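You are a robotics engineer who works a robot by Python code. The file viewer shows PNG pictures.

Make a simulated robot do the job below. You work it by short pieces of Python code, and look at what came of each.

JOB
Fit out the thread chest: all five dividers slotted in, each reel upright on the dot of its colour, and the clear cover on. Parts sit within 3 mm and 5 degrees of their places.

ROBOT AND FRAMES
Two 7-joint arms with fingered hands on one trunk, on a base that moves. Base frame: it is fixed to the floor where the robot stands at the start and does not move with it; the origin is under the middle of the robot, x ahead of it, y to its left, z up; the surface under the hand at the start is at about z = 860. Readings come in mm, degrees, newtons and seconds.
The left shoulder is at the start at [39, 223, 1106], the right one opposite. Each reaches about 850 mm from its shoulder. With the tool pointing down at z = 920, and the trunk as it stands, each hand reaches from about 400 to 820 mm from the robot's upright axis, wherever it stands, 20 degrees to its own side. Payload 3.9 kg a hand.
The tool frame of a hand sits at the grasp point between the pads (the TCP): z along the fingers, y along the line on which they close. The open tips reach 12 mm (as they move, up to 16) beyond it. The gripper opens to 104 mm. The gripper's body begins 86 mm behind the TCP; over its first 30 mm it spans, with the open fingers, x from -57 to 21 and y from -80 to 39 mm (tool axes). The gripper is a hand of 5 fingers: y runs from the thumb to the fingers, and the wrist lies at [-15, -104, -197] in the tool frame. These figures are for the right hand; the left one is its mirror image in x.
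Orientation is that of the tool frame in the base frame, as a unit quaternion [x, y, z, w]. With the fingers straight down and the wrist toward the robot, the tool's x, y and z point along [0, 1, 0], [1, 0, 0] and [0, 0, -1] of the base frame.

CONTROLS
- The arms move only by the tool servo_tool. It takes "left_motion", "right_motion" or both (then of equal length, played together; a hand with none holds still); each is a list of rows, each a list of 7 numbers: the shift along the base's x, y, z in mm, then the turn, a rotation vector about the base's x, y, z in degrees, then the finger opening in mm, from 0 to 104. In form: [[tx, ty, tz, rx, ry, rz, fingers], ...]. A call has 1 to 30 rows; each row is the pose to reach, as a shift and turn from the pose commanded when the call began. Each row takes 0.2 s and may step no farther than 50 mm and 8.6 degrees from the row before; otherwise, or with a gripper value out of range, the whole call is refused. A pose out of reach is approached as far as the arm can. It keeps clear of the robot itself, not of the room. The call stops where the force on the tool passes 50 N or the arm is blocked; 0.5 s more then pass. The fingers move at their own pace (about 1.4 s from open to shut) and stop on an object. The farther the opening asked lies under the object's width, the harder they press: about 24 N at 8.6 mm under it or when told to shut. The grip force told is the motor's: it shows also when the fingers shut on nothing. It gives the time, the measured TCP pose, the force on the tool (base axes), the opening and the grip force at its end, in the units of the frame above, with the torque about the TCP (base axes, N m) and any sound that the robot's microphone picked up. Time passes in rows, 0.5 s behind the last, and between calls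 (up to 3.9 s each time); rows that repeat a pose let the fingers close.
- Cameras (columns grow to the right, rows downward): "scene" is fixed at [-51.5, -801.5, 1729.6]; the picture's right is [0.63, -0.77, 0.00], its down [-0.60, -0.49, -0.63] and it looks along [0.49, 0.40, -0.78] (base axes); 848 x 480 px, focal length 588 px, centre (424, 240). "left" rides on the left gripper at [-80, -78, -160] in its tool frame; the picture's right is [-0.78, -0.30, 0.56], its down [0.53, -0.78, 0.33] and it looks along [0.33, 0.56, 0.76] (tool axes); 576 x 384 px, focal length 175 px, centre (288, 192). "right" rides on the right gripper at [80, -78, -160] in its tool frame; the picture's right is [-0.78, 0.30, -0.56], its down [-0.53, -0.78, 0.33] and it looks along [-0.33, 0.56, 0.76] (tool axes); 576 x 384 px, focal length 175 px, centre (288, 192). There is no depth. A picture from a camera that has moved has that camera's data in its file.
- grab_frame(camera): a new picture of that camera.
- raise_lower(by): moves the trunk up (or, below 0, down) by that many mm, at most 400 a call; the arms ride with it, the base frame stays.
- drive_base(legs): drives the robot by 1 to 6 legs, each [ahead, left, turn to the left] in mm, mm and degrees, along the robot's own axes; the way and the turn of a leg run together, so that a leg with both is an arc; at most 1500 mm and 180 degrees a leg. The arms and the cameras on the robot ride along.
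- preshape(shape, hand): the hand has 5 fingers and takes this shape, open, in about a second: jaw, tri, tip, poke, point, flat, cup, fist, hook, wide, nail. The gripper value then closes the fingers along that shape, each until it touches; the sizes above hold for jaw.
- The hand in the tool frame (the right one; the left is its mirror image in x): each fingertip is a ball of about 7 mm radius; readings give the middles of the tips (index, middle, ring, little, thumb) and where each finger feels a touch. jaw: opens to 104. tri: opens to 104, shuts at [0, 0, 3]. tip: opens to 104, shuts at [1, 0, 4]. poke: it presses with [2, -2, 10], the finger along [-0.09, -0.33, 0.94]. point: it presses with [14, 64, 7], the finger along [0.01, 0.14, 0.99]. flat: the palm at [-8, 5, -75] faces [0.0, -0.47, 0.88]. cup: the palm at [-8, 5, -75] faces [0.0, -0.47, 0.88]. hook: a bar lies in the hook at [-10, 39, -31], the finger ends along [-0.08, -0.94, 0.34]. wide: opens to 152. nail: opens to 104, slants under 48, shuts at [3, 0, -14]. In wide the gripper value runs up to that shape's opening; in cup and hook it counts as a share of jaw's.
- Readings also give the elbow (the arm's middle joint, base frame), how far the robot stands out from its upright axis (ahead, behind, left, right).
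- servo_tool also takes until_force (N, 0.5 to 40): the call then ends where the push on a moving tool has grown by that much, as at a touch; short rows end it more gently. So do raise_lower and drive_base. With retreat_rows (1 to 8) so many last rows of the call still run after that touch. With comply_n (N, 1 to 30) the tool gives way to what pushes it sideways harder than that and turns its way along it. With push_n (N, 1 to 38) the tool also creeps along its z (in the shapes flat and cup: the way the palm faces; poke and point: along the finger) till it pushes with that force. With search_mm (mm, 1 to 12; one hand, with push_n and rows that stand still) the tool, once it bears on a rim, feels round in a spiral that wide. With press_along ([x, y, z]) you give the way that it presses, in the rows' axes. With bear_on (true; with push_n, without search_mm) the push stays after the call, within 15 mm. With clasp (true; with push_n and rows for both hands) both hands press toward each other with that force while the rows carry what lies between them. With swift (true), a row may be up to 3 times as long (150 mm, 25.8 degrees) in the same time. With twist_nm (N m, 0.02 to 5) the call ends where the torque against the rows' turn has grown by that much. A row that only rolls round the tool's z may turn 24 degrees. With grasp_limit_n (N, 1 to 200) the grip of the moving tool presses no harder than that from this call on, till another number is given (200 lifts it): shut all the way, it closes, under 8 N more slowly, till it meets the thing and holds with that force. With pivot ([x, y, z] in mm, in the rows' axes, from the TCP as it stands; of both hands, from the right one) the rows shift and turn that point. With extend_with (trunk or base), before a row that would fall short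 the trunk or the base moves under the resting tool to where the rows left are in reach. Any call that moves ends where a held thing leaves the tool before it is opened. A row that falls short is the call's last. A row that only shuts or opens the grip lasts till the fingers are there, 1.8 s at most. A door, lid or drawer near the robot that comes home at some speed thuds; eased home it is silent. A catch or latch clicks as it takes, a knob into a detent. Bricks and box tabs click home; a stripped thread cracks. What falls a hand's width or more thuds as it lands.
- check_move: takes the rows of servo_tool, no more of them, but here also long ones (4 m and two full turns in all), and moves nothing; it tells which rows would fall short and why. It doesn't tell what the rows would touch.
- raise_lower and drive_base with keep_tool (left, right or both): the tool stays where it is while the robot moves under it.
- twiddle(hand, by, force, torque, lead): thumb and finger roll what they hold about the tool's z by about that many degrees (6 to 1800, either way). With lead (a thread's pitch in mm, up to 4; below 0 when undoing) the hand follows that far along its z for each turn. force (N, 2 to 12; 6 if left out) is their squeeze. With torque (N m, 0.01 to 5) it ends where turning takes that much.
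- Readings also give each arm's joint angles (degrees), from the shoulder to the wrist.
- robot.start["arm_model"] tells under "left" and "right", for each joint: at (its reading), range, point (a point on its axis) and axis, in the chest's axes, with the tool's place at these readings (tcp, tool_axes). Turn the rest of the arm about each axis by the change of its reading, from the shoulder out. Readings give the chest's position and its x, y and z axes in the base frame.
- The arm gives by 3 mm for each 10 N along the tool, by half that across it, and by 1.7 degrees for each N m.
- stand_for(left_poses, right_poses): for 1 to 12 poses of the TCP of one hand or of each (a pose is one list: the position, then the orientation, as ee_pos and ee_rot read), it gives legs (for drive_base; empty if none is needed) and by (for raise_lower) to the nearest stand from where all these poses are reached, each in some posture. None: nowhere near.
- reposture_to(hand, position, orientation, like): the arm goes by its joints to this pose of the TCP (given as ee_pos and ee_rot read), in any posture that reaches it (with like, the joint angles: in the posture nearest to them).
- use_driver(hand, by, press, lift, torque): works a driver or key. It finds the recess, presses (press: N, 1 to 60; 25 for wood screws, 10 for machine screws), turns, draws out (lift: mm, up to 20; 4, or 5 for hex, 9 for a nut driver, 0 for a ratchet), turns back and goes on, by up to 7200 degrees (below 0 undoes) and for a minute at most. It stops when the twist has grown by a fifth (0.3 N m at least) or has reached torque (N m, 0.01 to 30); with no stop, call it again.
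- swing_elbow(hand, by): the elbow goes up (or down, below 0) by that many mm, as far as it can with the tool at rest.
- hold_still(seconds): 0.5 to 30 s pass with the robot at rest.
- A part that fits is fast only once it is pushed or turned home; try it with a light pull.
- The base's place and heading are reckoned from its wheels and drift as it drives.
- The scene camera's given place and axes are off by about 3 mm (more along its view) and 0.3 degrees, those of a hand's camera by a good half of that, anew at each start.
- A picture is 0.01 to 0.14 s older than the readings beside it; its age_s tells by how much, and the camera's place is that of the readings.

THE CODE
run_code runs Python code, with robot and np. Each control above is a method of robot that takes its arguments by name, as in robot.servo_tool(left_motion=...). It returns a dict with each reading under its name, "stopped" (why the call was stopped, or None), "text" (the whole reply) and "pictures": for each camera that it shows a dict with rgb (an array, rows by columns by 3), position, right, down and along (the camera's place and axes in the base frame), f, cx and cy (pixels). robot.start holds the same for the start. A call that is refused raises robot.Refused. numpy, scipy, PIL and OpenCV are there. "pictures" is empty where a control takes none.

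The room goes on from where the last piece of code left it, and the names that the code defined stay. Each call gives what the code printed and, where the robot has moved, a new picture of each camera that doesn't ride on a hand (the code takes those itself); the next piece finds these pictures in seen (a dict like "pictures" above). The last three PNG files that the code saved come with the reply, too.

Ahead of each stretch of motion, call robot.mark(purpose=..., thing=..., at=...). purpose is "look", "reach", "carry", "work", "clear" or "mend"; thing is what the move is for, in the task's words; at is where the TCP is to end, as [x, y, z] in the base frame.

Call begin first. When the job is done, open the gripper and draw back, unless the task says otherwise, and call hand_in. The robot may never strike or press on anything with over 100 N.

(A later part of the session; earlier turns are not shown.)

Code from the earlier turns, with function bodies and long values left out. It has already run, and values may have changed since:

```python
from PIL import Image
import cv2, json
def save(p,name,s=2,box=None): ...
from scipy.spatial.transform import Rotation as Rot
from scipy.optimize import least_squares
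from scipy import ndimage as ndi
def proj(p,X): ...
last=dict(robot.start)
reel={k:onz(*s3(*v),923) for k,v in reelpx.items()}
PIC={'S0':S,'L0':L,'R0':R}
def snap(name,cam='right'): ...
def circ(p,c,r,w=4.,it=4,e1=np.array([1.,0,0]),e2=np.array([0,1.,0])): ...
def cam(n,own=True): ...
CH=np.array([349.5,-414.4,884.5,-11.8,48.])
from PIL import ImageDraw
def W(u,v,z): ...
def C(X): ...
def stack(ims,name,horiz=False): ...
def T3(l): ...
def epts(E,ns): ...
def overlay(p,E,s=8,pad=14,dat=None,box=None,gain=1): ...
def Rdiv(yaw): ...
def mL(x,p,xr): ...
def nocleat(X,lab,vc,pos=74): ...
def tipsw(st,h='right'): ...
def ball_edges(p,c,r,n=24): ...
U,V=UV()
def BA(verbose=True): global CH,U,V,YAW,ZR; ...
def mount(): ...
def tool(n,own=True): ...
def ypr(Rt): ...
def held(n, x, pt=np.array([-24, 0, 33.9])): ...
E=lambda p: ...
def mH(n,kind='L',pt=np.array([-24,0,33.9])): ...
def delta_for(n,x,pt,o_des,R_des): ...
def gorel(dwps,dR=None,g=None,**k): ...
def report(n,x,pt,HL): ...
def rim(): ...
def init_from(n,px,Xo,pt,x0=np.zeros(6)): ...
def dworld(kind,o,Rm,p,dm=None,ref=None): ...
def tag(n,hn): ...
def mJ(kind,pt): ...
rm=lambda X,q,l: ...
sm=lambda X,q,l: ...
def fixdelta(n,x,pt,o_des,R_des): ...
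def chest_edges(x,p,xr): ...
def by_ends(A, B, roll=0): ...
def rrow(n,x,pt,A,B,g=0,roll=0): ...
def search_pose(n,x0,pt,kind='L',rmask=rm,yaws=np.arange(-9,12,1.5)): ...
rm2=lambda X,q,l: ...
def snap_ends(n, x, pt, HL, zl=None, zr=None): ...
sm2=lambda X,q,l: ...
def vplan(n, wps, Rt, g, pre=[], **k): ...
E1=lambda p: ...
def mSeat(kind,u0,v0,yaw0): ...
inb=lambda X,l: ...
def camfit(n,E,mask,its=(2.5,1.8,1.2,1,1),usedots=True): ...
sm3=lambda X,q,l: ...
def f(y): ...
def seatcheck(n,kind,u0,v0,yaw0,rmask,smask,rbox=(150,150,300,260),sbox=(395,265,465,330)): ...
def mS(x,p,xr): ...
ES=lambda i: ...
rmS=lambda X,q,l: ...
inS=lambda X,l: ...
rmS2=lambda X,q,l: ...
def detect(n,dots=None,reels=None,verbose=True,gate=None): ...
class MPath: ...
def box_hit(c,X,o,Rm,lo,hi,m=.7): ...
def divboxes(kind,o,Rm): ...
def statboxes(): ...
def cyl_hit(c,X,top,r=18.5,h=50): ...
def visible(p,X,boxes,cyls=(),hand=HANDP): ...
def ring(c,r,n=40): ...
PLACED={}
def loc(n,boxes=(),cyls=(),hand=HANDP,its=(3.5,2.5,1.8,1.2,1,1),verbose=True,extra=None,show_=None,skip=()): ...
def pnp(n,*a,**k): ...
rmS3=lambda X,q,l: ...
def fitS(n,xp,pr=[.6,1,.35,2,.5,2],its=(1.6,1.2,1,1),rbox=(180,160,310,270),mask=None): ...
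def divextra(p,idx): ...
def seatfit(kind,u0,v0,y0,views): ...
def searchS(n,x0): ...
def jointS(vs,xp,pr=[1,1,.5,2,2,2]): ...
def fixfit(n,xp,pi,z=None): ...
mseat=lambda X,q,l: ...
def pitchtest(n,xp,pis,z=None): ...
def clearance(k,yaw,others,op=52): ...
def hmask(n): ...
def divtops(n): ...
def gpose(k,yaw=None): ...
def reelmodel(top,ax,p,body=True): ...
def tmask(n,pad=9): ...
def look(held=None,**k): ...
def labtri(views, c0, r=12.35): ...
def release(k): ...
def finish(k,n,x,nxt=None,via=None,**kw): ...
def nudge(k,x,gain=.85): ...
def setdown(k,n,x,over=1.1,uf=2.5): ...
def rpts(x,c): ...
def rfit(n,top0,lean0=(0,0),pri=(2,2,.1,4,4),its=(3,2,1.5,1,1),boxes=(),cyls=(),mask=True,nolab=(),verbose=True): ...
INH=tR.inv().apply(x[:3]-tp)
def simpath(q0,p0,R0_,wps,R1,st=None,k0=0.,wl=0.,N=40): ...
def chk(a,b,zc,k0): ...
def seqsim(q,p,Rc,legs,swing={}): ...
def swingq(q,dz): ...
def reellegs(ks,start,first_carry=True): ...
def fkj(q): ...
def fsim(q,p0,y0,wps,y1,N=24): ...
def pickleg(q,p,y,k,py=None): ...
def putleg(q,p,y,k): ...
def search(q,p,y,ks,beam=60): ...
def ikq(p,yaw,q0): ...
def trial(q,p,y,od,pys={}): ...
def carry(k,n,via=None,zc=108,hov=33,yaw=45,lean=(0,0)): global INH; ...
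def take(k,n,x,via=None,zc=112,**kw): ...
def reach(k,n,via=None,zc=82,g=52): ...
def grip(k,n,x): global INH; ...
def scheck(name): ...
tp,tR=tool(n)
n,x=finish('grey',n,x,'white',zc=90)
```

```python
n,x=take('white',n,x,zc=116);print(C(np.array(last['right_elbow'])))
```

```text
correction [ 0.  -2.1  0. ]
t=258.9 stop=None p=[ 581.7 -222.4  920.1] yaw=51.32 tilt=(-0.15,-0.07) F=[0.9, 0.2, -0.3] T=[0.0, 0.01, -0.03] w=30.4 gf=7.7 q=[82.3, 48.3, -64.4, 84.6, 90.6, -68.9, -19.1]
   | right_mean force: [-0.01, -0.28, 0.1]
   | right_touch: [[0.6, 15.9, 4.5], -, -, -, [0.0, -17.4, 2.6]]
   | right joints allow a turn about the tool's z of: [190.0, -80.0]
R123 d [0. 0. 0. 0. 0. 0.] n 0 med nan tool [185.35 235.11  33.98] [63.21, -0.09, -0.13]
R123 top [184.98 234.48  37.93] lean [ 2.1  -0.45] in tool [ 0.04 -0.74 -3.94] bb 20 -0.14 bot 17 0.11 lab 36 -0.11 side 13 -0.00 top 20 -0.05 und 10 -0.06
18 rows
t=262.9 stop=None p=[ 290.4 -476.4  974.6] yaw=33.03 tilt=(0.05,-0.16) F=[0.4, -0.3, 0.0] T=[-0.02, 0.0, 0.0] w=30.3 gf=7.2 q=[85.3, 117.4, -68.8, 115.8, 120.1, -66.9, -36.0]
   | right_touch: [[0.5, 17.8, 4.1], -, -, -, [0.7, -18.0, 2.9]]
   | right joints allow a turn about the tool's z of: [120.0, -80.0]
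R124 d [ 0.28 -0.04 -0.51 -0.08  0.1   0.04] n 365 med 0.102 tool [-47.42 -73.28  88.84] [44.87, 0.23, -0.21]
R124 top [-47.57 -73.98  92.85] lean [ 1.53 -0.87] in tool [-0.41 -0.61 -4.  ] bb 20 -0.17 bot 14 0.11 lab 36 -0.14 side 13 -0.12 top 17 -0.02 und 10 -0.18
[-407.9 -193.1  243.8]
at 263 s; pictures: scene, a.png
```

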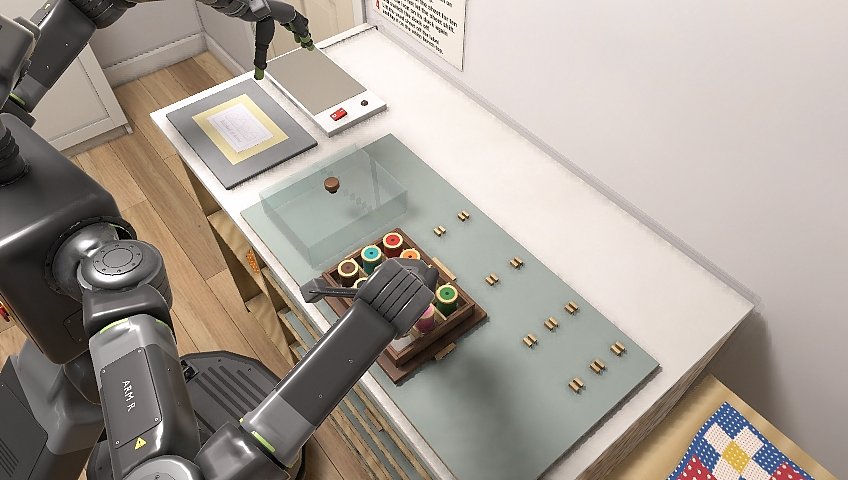

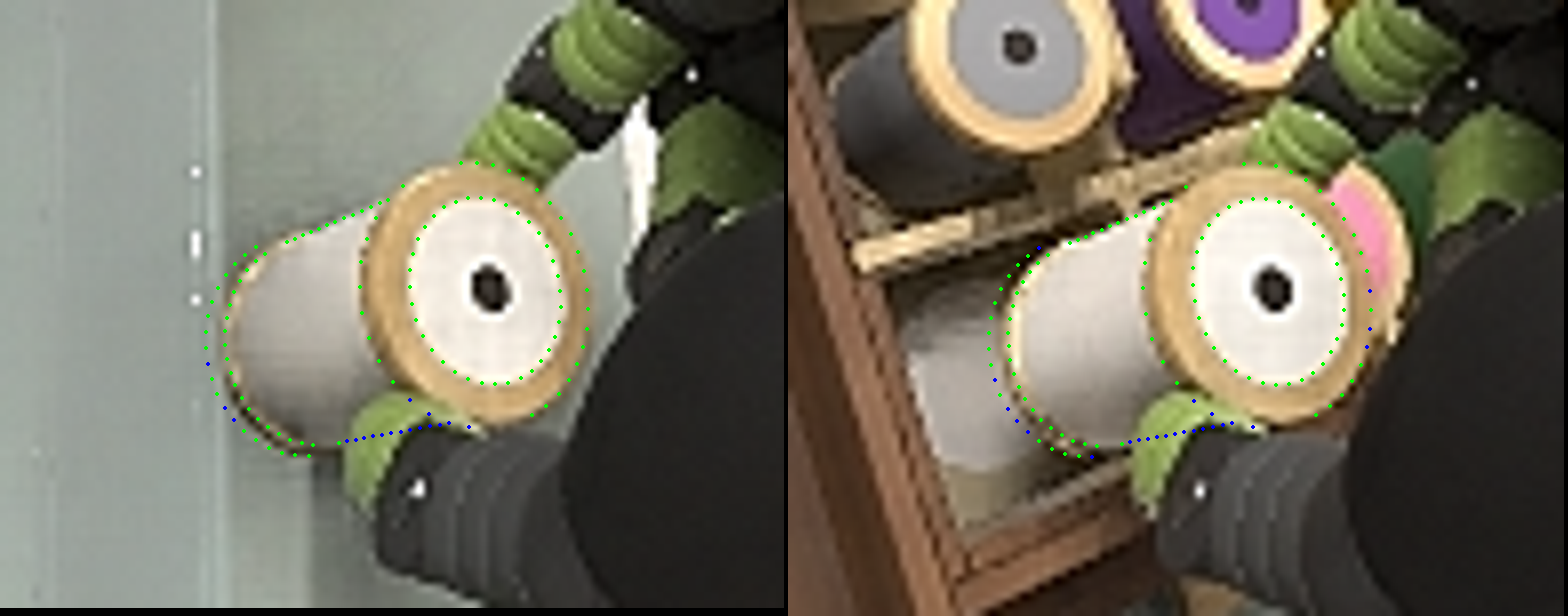

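```python
x,im=rfit(n,x[:3],(-.3,-.5),pri=(2,2,.1,.7,.7),its=(1.5,1,1,.9,.8),nolab=('bb',))
n,x=finish('white',n,x,None);save(PIC[n],'b.png',2)
```

```text
R124 top [-47.48 -73.99  92.87] lean [-0.12 -0.5 ] in tool [-0.48 -0.55 -4.02] bot 20 0.03 lab 36 -0.10 side 12 0.13 top 16 0.20 und 10 -0.15
t=264.2 stop=None p=[ 291.7 -474.2  936.3] yaw=33.03 tilt=(0.25,-0.26) F=[-0.2, -0.8, -0.2] T=[-0.01, 0.01, -0.04] w=30.3 gf=7.0 q=[86.3, 118.0, -77.0, 117.6, 117.6, -60.8, -38.2]
   | right_touch: [[-0.4, 16.9, 3.8], -, -, -, [-0.8, -19.0, 3.0]]
   | right joints allow a turn about the tool's z of: [120.0, -90.0]
R125 d [-0.61  0.1  -0.02 -0.11 -0.05  0.13] n 326 med 0.105 tool [-48.29 -71.07  50.69] [44.85, 0.22, -0.22]
R125 top [-48.23 -71.81  54.65] lean [-0.17 -0.47] in tool [-0.59 -0.49 -3.95] bb 11 0.19 bot 8 0.05 lab 36 -0.11 side 12 0.21 top 16 0.21 und 10 -0.30
shift [ 0.1 -0.4] 5.245100949879543
t=266.0 stop=stopped in row 5 (right hand): the force on the tool changed by as much as was asked; the commanded pose now lies on the row's line, as far along as the tool got p=[ 290.4 -473.6  931.1] yaw=33.03 tilt=(0.25,-0.26) F=[0.0, -0.3, 1.6] T=[-0.05, 0.05, 0.01] w=30.3 gf=7.4 q=[86.2, 118.2, -77.9, 117.8, 117.4, -60.0, -38.7]
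   | right_touch: [[-0.3, 16.2, 3.9], -, -, -, [-1.1, -16.8, 3.4]]
   | right joints allow a turn about the tool's z of: [120.0, -90.0]
   | stopped in row 5 (right hand): the force on the tool changed by as much as was asked; the commanded pose now lies on the row's line, as far along as the tool got
R126 d [-0.25  0.09 -0.4  -0.09 -0.   -0.04] n 321 med 0.101 tool [-49.22 -71.33  45.91] [44.79, 0.17, -0.26]
R126 top [-48.51 -72.21  49.44] lean [-0.12 -0.58] in tool [-1.14 -0.12 -3.53] bb 6 0.11 bot 5 -0.19 lab 36 -0.13 side 12 0.27 top 15 0.07 und 9 -0.11
t=267.6 stop=None p=[ 290.4 -473.7  930.7] yaw=33.03 tilt=(0.25,-0.26) F=[-0.4, 0.1, 0.0] T=[0.02, -0.01, -0.01] w=45.7 gf=0.0 q=[86.2, 118.2, -78.0, 117.8, 117.4, -59.9, -38.7]
   | right_mean force: [0.1, -0.15, 0.52]
   | right joints allow a turn about the tool's z of: [120.0, -90.0]
R127 d [-0.22  0.23 -0.42 -0.07 -0.01 -0.03] n 319 med 0.102 tool [-49.25 -71.42  45.48] [44.79, 0.17, -0.24]
R127 top [-48.84 -72.29  49.48] lean [ 0.15 -0.18] in tool [-0.93 -0.33 -3.99] bb 6 -0.10 bot 4 -0.02 lab 36 -0.11 side 23 0.29 top 15 0.01 und 12 -0.01
white off dot [-0.8 -0.3]
at 268 s; pictures: scene, a.png, b.png
```

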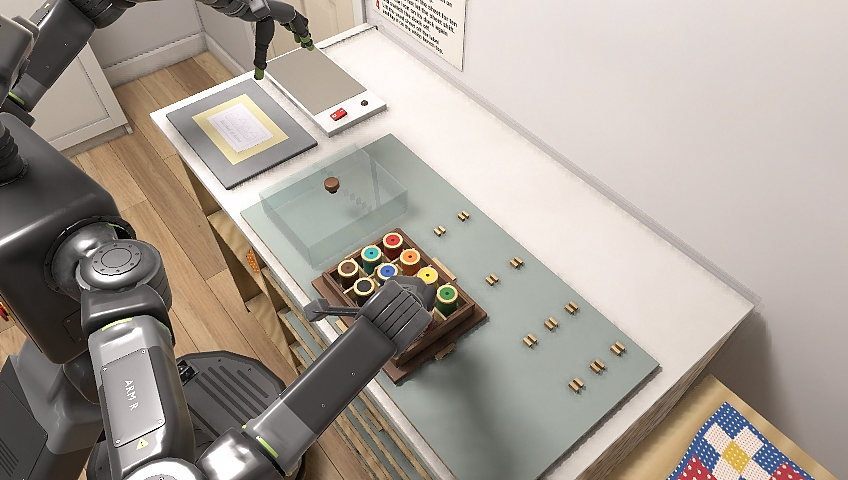

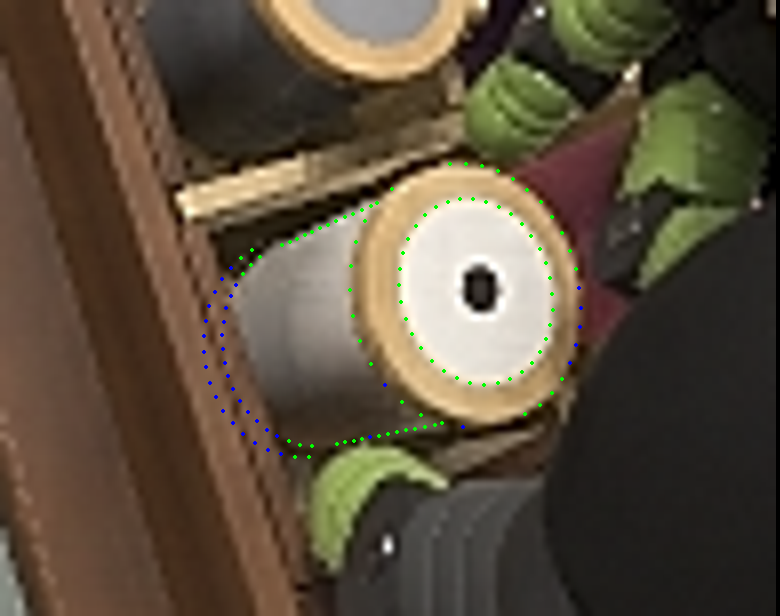

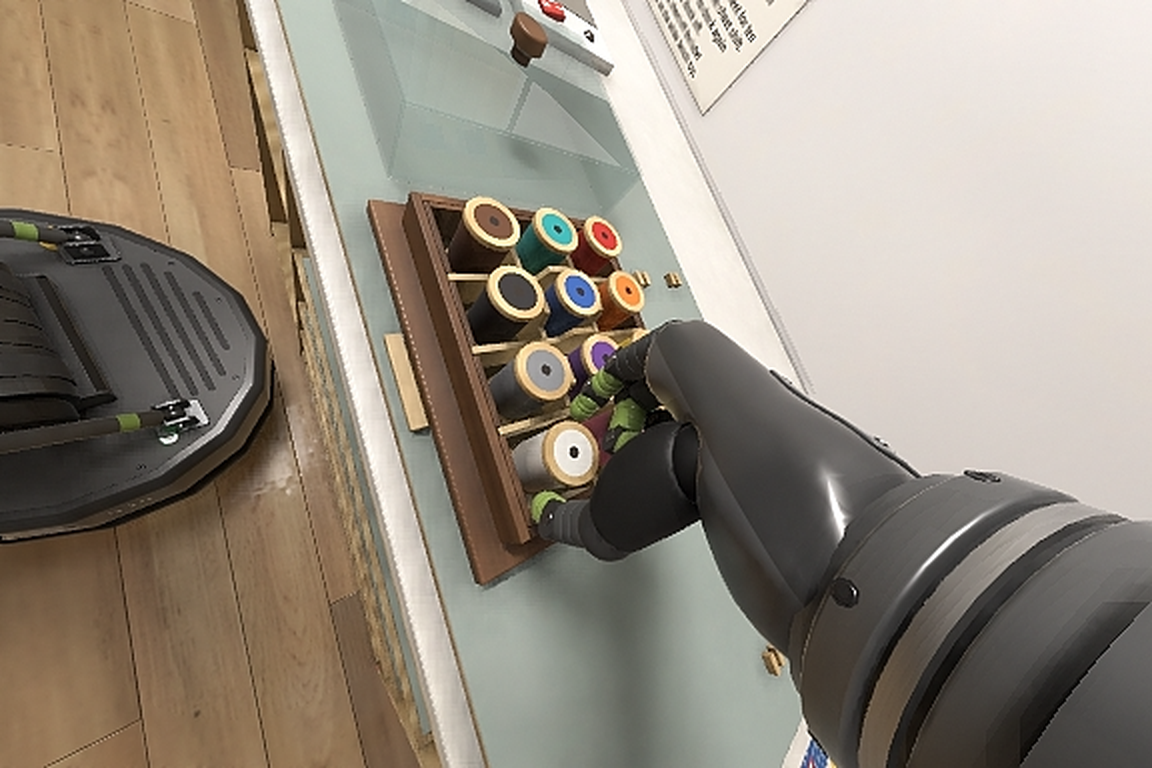

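```python
snap('L127','left');snap('S127','scene')
def enh(n,box,s,lo=120,hi=225):
    a=np.asarray(PIC[n]['rgb']).astype(np.float32);a=np.clip((a-lo)/(hi-lo),0,1)*255
    im=Image.fromarray(a.astype(np.uint8)).crop(box);return im.resize((int(im.width*s),int(im.height*s)),Image.BICUBIC)
enh('S127',(240,125,430,285),8).save('a.png')
enh('R80',(60,0,340,215),5.5).save('b.png')
enh('L127',(0,0,576,384),2.6,80,235).save('c.png')
```

```text
at 268 s; pictures: a.png, b.png, c.png
```

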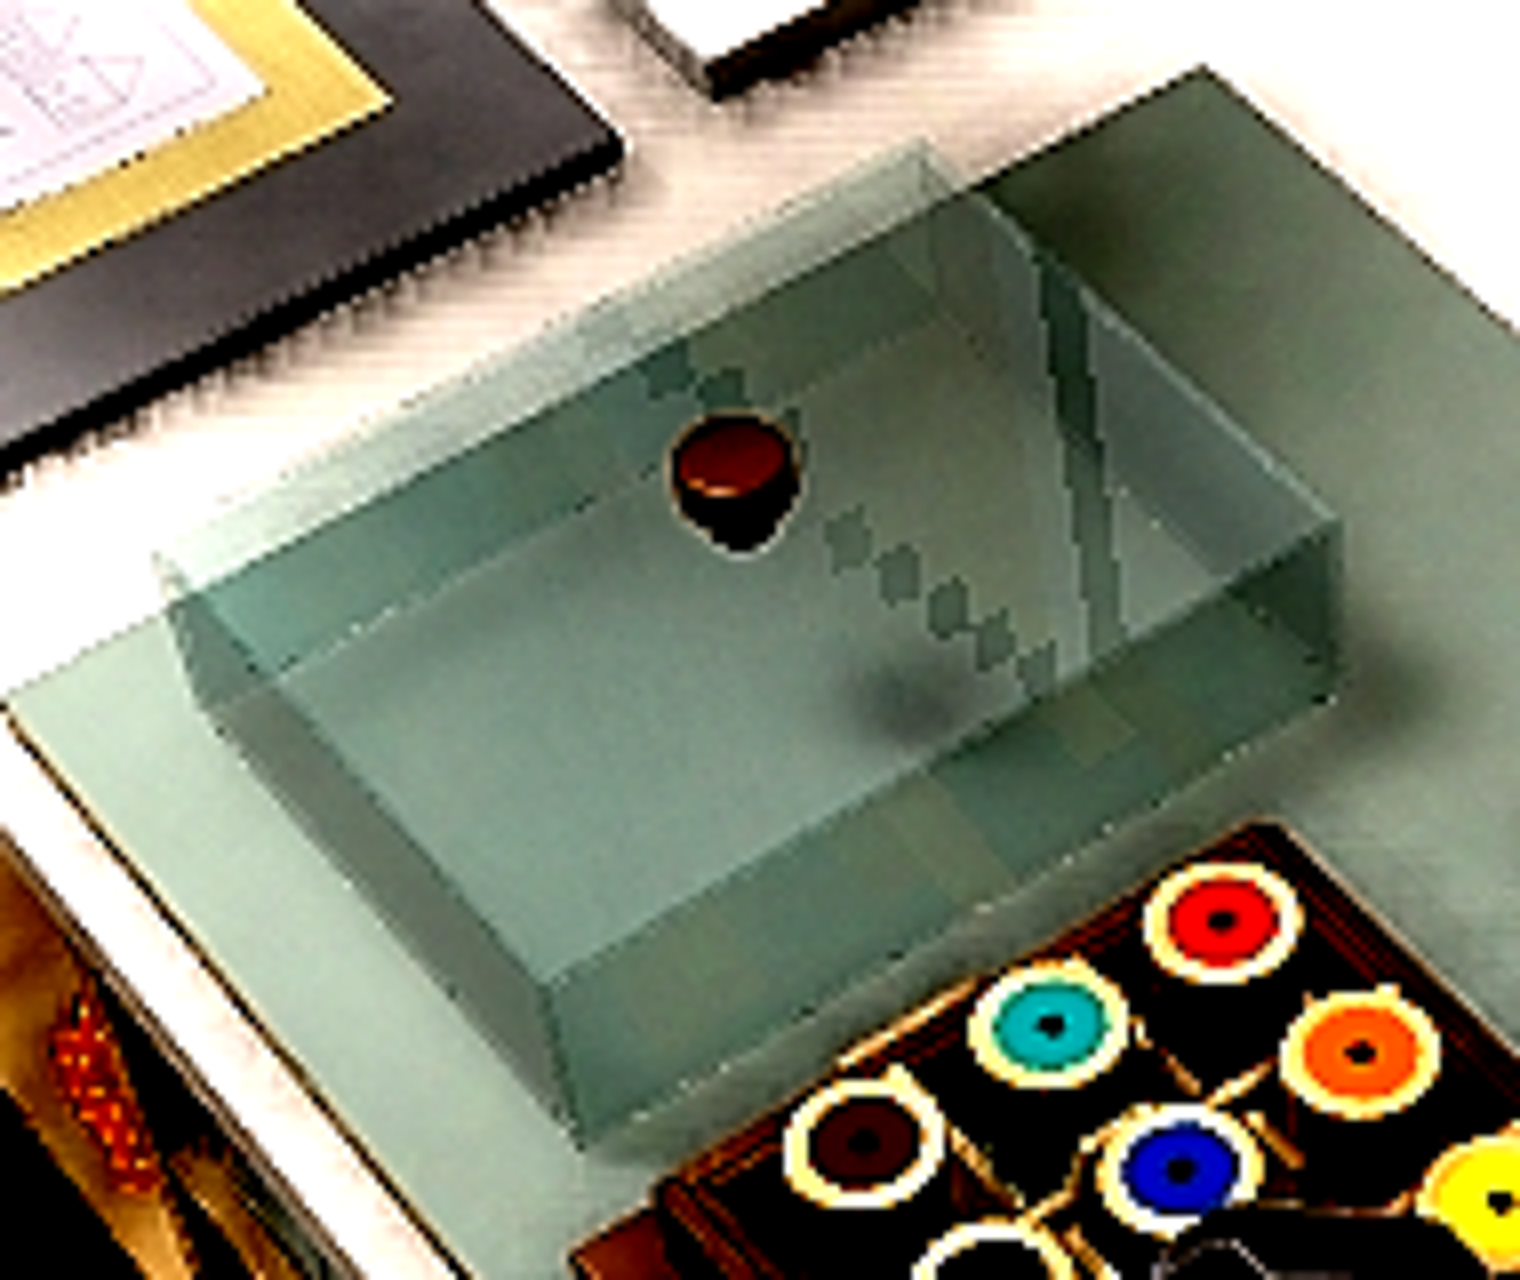

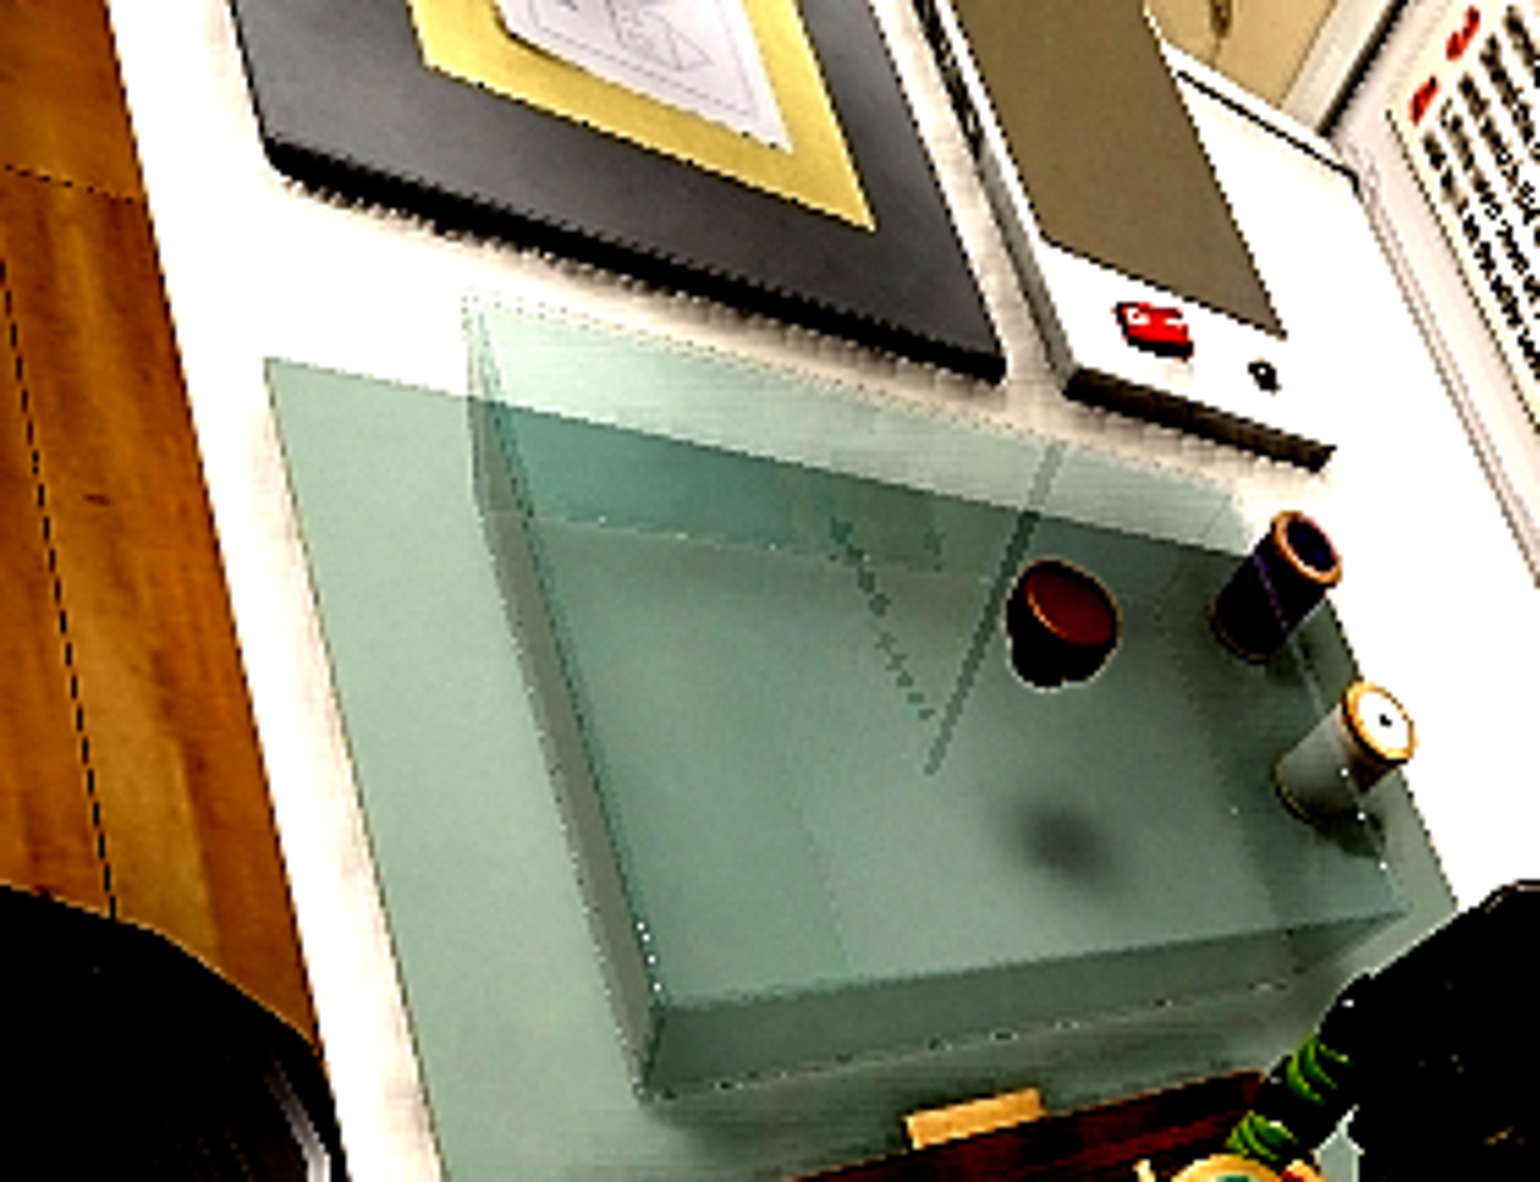

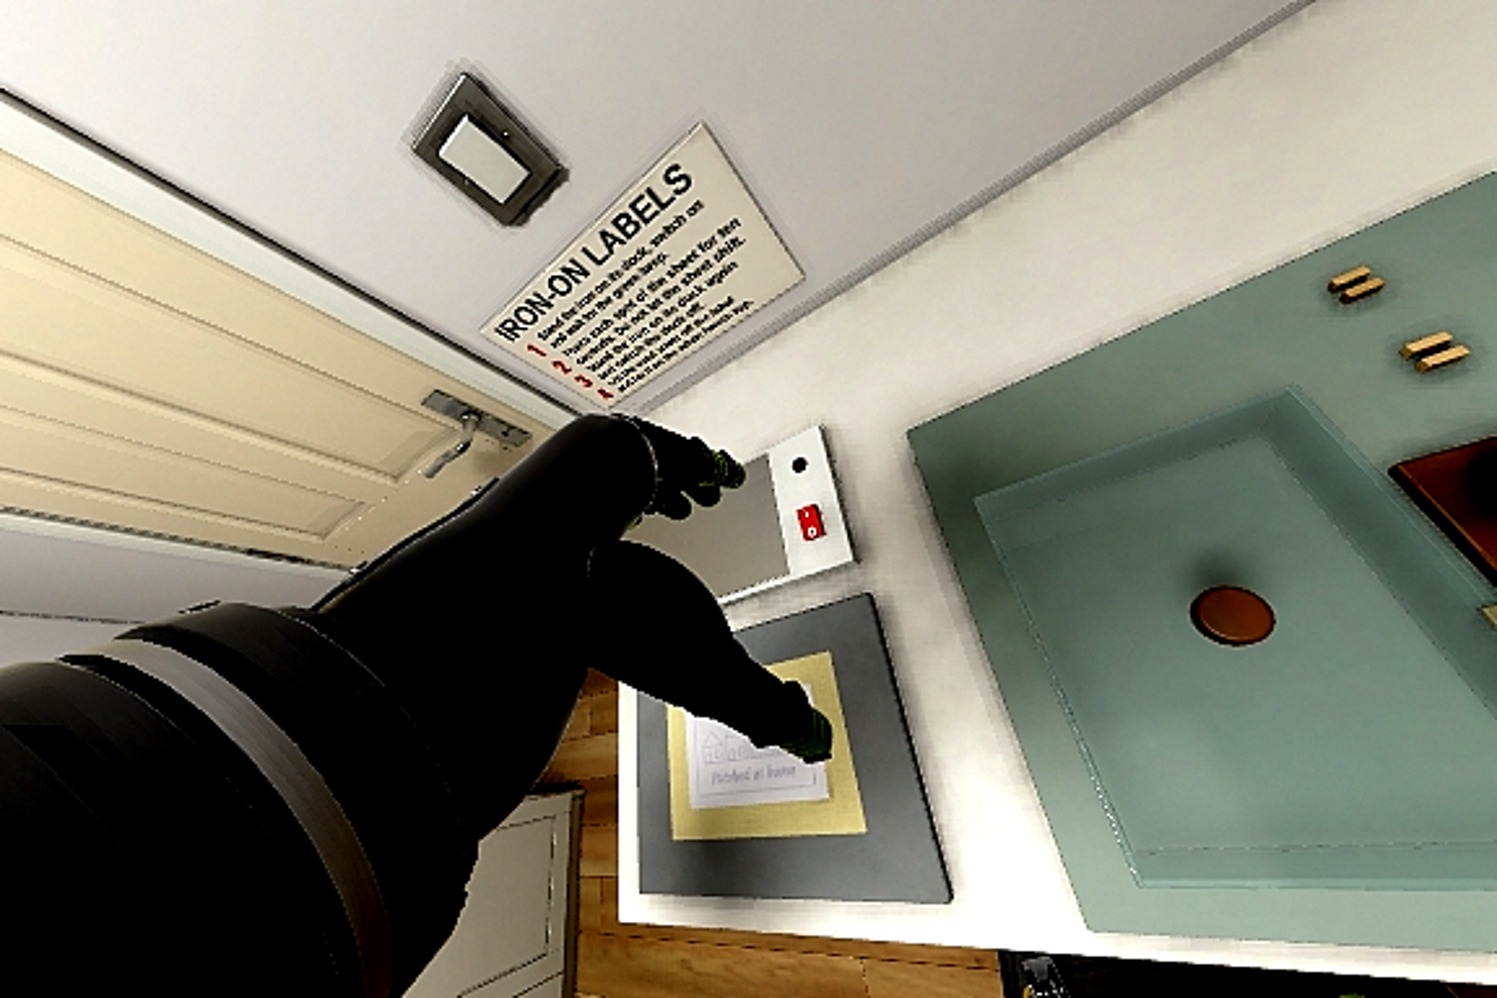

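```python
fr=[np.asarray(robot.grab_frame(camera='scene')['pictures']['scene']['rgb']).astype(np.float32) for i in range(6)]
PIC['S128']=dict(PIC['S127']);PIC['S128']['rgb']=np.mean(fr,0)
ZM=-12.85
def cframe(x):
    # x: u,v,z of the lower rim's middle, yaw, lean toward U, lean toward V
    Rm=Rot.from_rotvec(np.radians(x[4])*V-np.radians(x[5])*U).as_matrix()@Rot.from_euler('z',CH[3]+x[3],degrees=True).as_matrix()
    return W(*x[:3]),Rm
px=np.array([(155,550),(922,138),(1340,520),(545,985),(205,708),(582,1150),(1335,700)])/8+[240,125]
sg=[(-1,1,1),(1,1,1),(1,-1,1),(-1,-1,1),(-1,1,0),(-1,-1,0),(1,-1,0)]
def f(y):
    o,Rm=cframe([y[0],y[1],ZM,y[2],0,0]);return (proj(cam('S128'),o+(np.array(sg)*y[3:6])@Rm.T)-px).ravel()
s=least_squares(f,[32,238,0,110,85,64]);print(s.x,s.fun);Y=s.x
def lprof(p,A,B,rng=3.):
    a,b=proj(p,A),proj(p,B);L=np.linalg.norm(b-a);t=(b-a)/L;nn=np.array([-t[1],t[0]]);ss=np.arange(-rng-1.5,rng+1.51,.1)
    pts=a+np.linspace(0,1,max(3,int(L*1.5)))[:,None]*(b-a);uv=pts[:,None,:]+ss[None,:,None]*nn-.5
    I=cv2.remap(np.asarray(p['rgb']).astype(np.float32),uv[...,0].astype(np.float32),uv[...,1].astype(np.float32),cv2.INTER_CUBIC)
    I=np.sort(I,0);k=len(I)//5;I=I[k:len(I)-k].mean(0)
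    return ss,I,(a+b)/2,nn
def cedges(o,Rm,a,b,H):
    P=lambda i,j,k:o+Rm@np.array([i*a,j*b,k*H]);E={}
    for s_ in(-1,1):
        for k in(0,1):
            E['%s y%+d'%('bt'[k],s_)]=(P(-1,s_,k),P(1,s_,k));E['%s x%+d'%('bt'[k],s_)]=(P(s_,-1,k),P(s_,1,k))
        for t in(-1,1):E['v %+d%+d'%(s_,t)]=(P(s_,t,0),P(s_,t,1))
    return E
def covl(n,x,dm,box,s=5,lo=110,hi=235):
    p=cam(n);im=enh(n,box,s,lo,hi);d=ImageDraw.Draw(im)
    for k,(A,B) in cedges(*cframe(x),*dm).items():
        for q in (proj(p,A+np.linspace(0,1,25 if k[0]!='v' else 8)[:,None]*(B-A))-box[:2])*s:d.ellipse([*(q-1.3),*(q+1.3)],fill=(255,0,0))
    return im
XC=np.array([Y[0],Y[1],ZM,Y[2],0,0]);DC=Y[3:6].copy()
covl('S128',XC,DC,(240,125,430,285),7).save('a.png')
covl('R80',XC,DC,(110,30,340,215),6).save('b.png')
covl('R104',XC,DC,(130,0,350,210),6).save('c.png')
```

```text
[ 32.1 236.9   0.2 108.9  84.9  60.1] [-0.3 -1.  -0.3  0.8 -0.4  0.4 -0.3  0.1  0.3  0.6  0.2  0.   0.9 -0.8]
at 268 s; pictures: a.png, b.png, c.png
```

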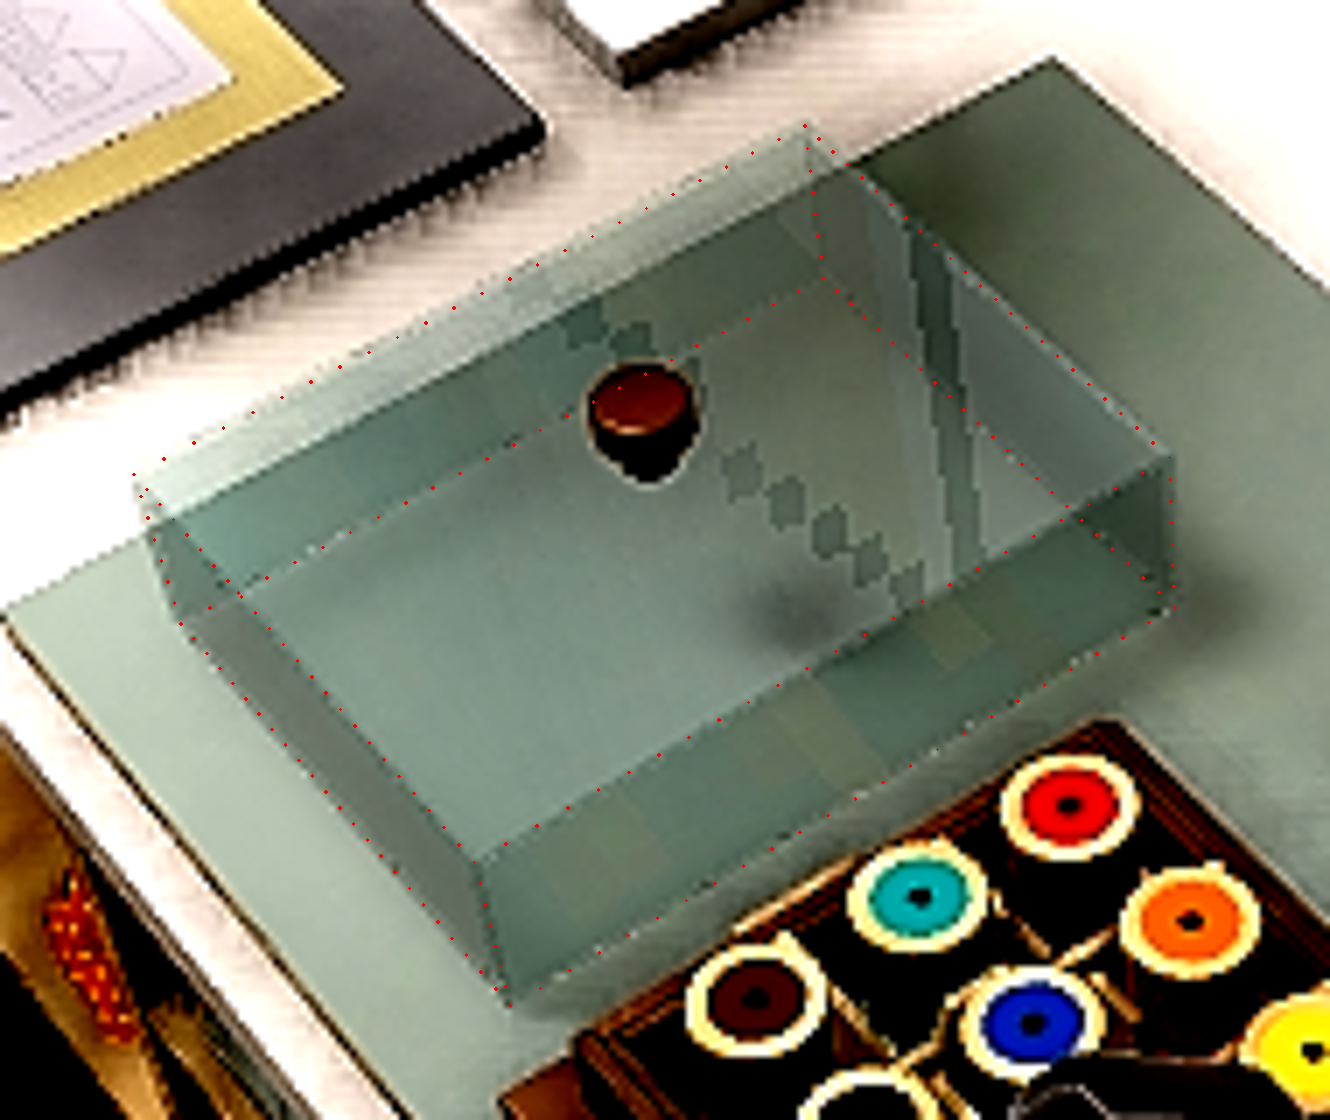

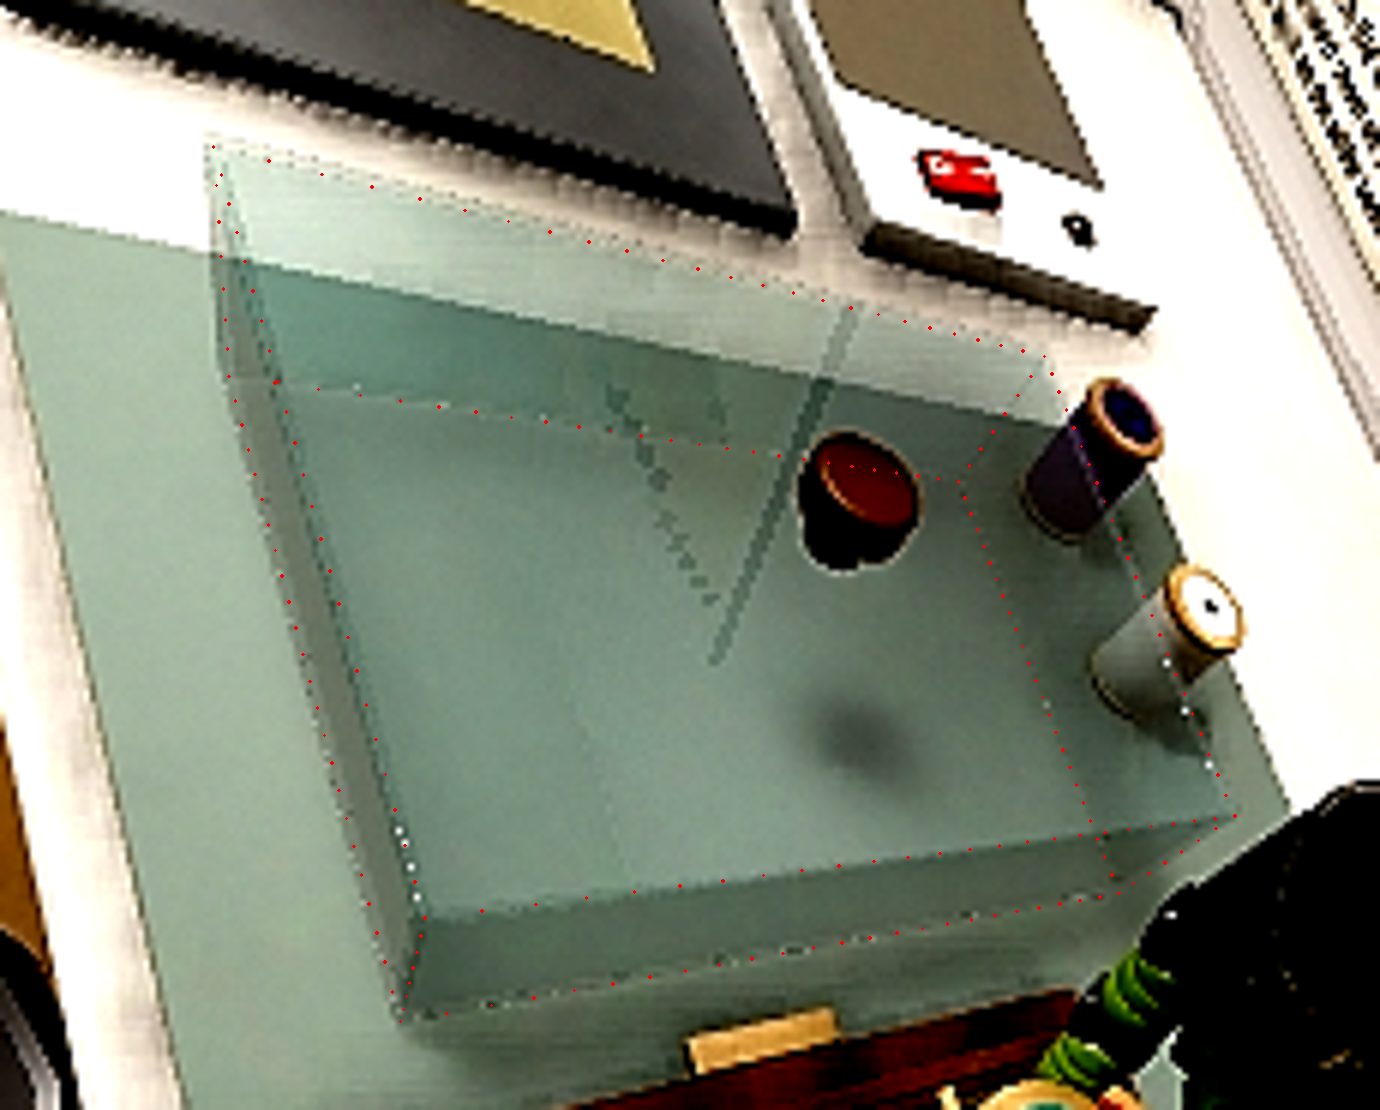

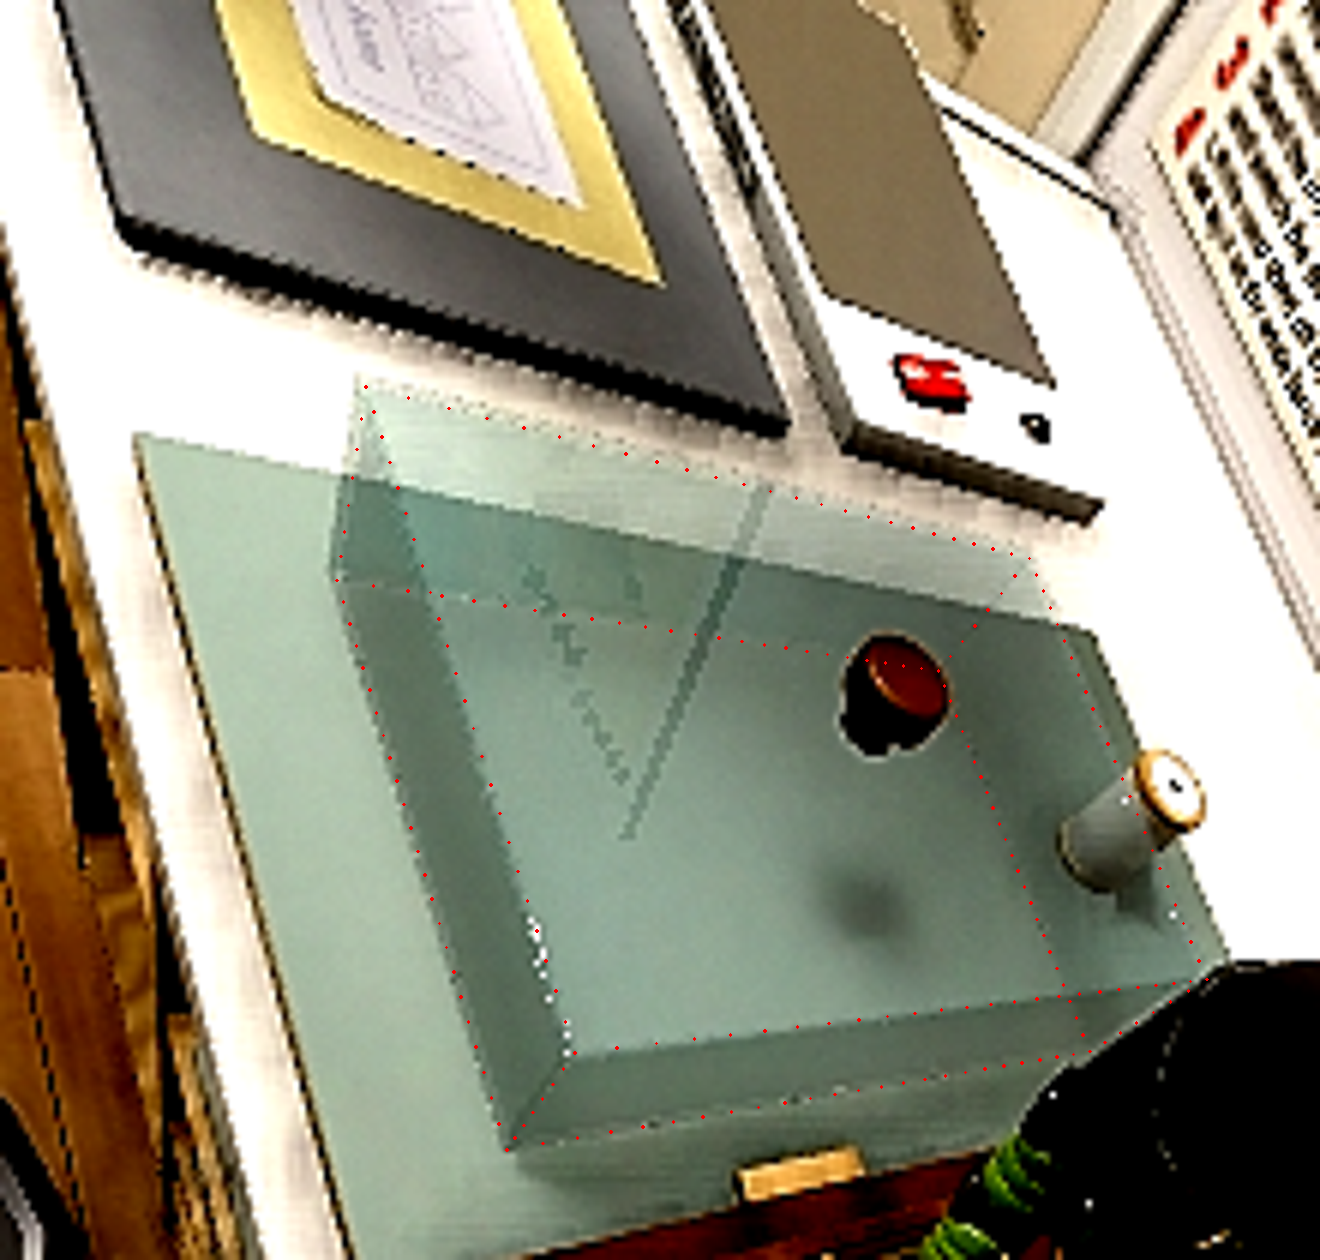

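```python
def silh(o,Rm,dm,c):
    cl=(c-o)@Rm;a,b,H=dm;vis={'x+1':cl[0]>a,'x-1':cl[0]<-a,'y+1':cl[1]>b,'y-1':cl[1]<-b};out=[]
    for k in vis:
        out.append(('b ' if vis[k] else 't ')+k)
    for s_ in(-1,1):
        for t in(-1,1):
            if vis['x%+d'%s_]!=vis['y%+d'%t]:out.append('v %+d%+d'%(s_,t))
    inner=['t '+k for k in vis if vis[k]]
    return out,inner
def cobs(n,x,dm,rng,hand=None,boxes=(),cyls=(),inner=True,seg=28,thr=1.6):
    p=cam(n);c=np.array(p['position']);o,Rm=cframe(x);E=cedges(o,Rm,*dm);so,si=silh(o,Rm,dm,c);out=[];Hh,Ww=np.asarray(p['rgb']).shape[:2]
    cen=proj(p,o+Rm@[0,0,dm[2]/2])
    for k in so+(si if inner else []):
        A,B=E[k];m=max(1,int(np.linalg.norm(B-A)/seg));ts=np.linspace(.04,.96,m+1)
        for t0,t1 in zip(ts[:-1],ts[1:]):
            X=A+np.linspace(t0,t1,5)[:,None]*(B-A)
            if not visible(p,X,list(boxes),cyls,hand).all():continue
            q=proj(p,X)
            if q.min()<6 or q[:,0].max()>Ww-6 or q[:,1].max()>Hh-6:continue
            ss,I,mid,nn=lprof(p,X[0],X[-1],rng)
            g=np.linalg.norm(ndi.gaussian_filter1d(I,5,axis=0,order=1,mode='nearest'),axis=1)*10
            pk=[j for j in range(1,len(g)-1) if g[j]>g[j-1] and g[j]>=g[j+1] and abs(ss[j])<=rng and g[j]>thr]
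            if not pk:continue
            j=max(pk,key=lambda j:g[j]*np.exp(-ss[j]**2/2/(rng*.8)**2))
            out.append((n,k,(t0+t1)/2,mid+nn*ss[j],nn*np.sign(nn@(mid-cen)),k in so,g[j]))
    return out
def cres(obs,x,dm,cams):
    E=cedges(*cframe(x),*dm);r=[]
    for n,k,t,q,nn,so,g in obs:
        A,B=E[k];a,b=proj(cams[n],np.array([A+(t-.02)*(B-A),A+(t+.02)*(B-A)]));tt=(b-a)/np.linalg.norm(b-a);m=np.array([-tt[1],tt[0]]);m*=np.sign(m@nn);r.append((q-a)@m)
    return np.array(r)
VW=['S128','R56','R57','R61','R63','R80','R82','R86','R88','R92','R104','R107','R112','R118','L127']
cams={n_:cam(n_) for n_ in VW};DC=np.array([109.5,85.5,61.]);XC=np.array([32,238,ZM,0,0,0.])
for rg in(2.5,1.8,1.3,1.1):
    obs=[]
    for n_ in VW:
        obs+=cobs(n_,XC,DC,rg,hand=hmask(n_) if n_[0]=='R' else None,boxes=statboxes(),cyls=list(PLACED.values())+[reel[k] for k in('white','purple','green')] if n_[0]=='R' else ())
    w=np.array([(1 if o[5] else .5)*(.4 if o[0][0]=='L' else 1) for o in obs])
    s=least_squares(lambda y:cres(obs,[y[0],y[1],ZM,y[2],0,0],y[3:6],cams)*w/.3,np.r_[XC[[0,1,3]],DC],loss='cauchy',f_scale=1.2)
    XC[[0,1,3]]=s.x[:3];DC=s.x[3:6];print(np.round(s.x,2).tolist(),len(obs),np.median(np.abs(s.fun))*.3)
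r=cres(obs,XC,DC,cams)
for n_ in VW:
    ks=sorted({o[1] for o in obs if o[0]==n_});print(n_,' '.join('%s:%.1f(%d)'%(k,np.median([a for a,o in zip(r,obs) if o[0]==n_ and o[1]==k]),sum(o[0]==n_ and o[1]==k for o in obs)) for k in ks))
ims=[]
for n_ in['R56','R107','R127','S128','L127']:
    q=proj(cam(n_),W(32,238,60)).astype(int);im=Image.fromarray(np.asarray(PIC[n_]['rgb']).astype(np.uint8)).crop((q[0]-20,q[1]-20,q[0]+20,q[1]+20));ims.append(im.resize((360,360),Image.BICUBIC))
stack(ims,'a.png',True)
```

```text
[32.11, 238.12, 0.31, 110.23, 86.22, 60.97] 570 0.21779265288382188
[32.18, 238.25, 0.33, 110.3, 86.33, 60.85] 570 0.19440479527911642
[32.26, 238.28, 0.34, 110.4, 86.33, 60.72] 568 0.19330762051076786
[32.28, 238.29, 0.33, 110.4, 86.34, 60.7] 562 0.19680623266735725
S128 b x-1:-0.2(6) b y-1:-0.3(7) t x+1:-0.2(6) t x-1:-0.7(6) t y+1:-0.1(7) t y-1:0.1(7) v +1-1:-0.5(2) v -1+1:-0.2(2)
R56 b y-1:0.0(7) t x+1:-0.0(6) t x-1:0.2(6) t y+1:0.1(7) t y-1:0.3(7) v +1-1:0.3(1) v -1-1:-0.2(2)
R57 b y-1:0.1(7) t x+1:0.1(6) t x-1:-0.1(5) t y+1:-0.8(5) t y-1:0.2(7) v +1-1:0.4(1) v -1-1:-0.3(2)
R61 b y-1:-0.1(7) t x+1:-0.0(6) t x-1:0.4(5) t y+1:0.1(6) t y-1:-0.1(7) v +1-1:0.3(2) v -1-1:0.1(2)
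R63 b y-1:0.0(7) t x+1:-0.1(6) t x-1:0.2(3) t y+1:0.6(3) t y-1:-0.2(7) v +1-1:0.2(2) v -1-1:0.0(2)
R80 b x-1:0.1(6) b y-1:-0.1(7) t x+1:-0.1(6) t x-1:-0.6(6) t y+1:0.4(7) t y-1:0.2(7) v +1-1:0.0(2) v -1+1:0.0(2)
R82 b x-1:-0.1(6) b y-1:0.0(7) t x+1:-0.0(6) t x-1:-0.1(6) t y+1:-0.1(7) t y-1:0.3(7) v +1-1:0.3(2) v -1+1:-0.3(2)
R86 b x-1:0.1(6) b y-1:-0.2(7) t x+1:-0.1(6) t x-1:-0.4(6) t y+1:-0.6(7) t y-1:0.1(7) v +1-1:0.1(2) v -1+1:0.1(2)
R88 b x-1:0.1(6) b y-1:-0.1(6) t x+1:0.1(6) t x-1:-0.6(4) t y+1:-0.2(5) t y-1:-0.2(7) v +1-1:0.2(2) v -1+1:0.1(1)
R92 b x-1:0.1(6) b y-1:-0.1(7) t x+1:0.0(6) t x-1:-0.4(5) t y+1:0.0(5) t y-1:-0.1(7) v +1-1:-0.1(1) v -1+1:0.1(1)
R104 b x-1:0.1(6) b y-1:-0.2(7) t x+1:0.1(4) t x-1:-0.3(6) t y+1:0.7(7) t y-1:0.2(6) v +1-1:0.7(1) v -1+1:0.3(2)
R107 b x-1:-0.4(6) b y-1:0.3(7) t x+1:-0.3(6) t x-1:-0.8(6) t y+1:0.6(7) t y-1:0.7(6) v -1+1:-0.8(2)
R112 b x-1:0.1(6) b y-1:-0.3(7) t x+1:0.1(5) t x-1:-0.6(6) t y+1:-0.6(7) t y-1:-0.2(7) v +1-1:-0.1(2) v -1+1:0.1(2)
R118 b x-1:0.1(6) b y-1:-0.0(6) t x+1:0.2(5) t x-1:-0.7(6) t y+1:-0.2(7) t y-1:-0.2(7) v +1-1:-0.1(2) v -1+1:0.3(2)
L127 t x+1:0.1(6) t x-1:-0.5(3) t y+1:0.2(7) t y-1:0.8(3)
at 268 s; pictures: a.png
```

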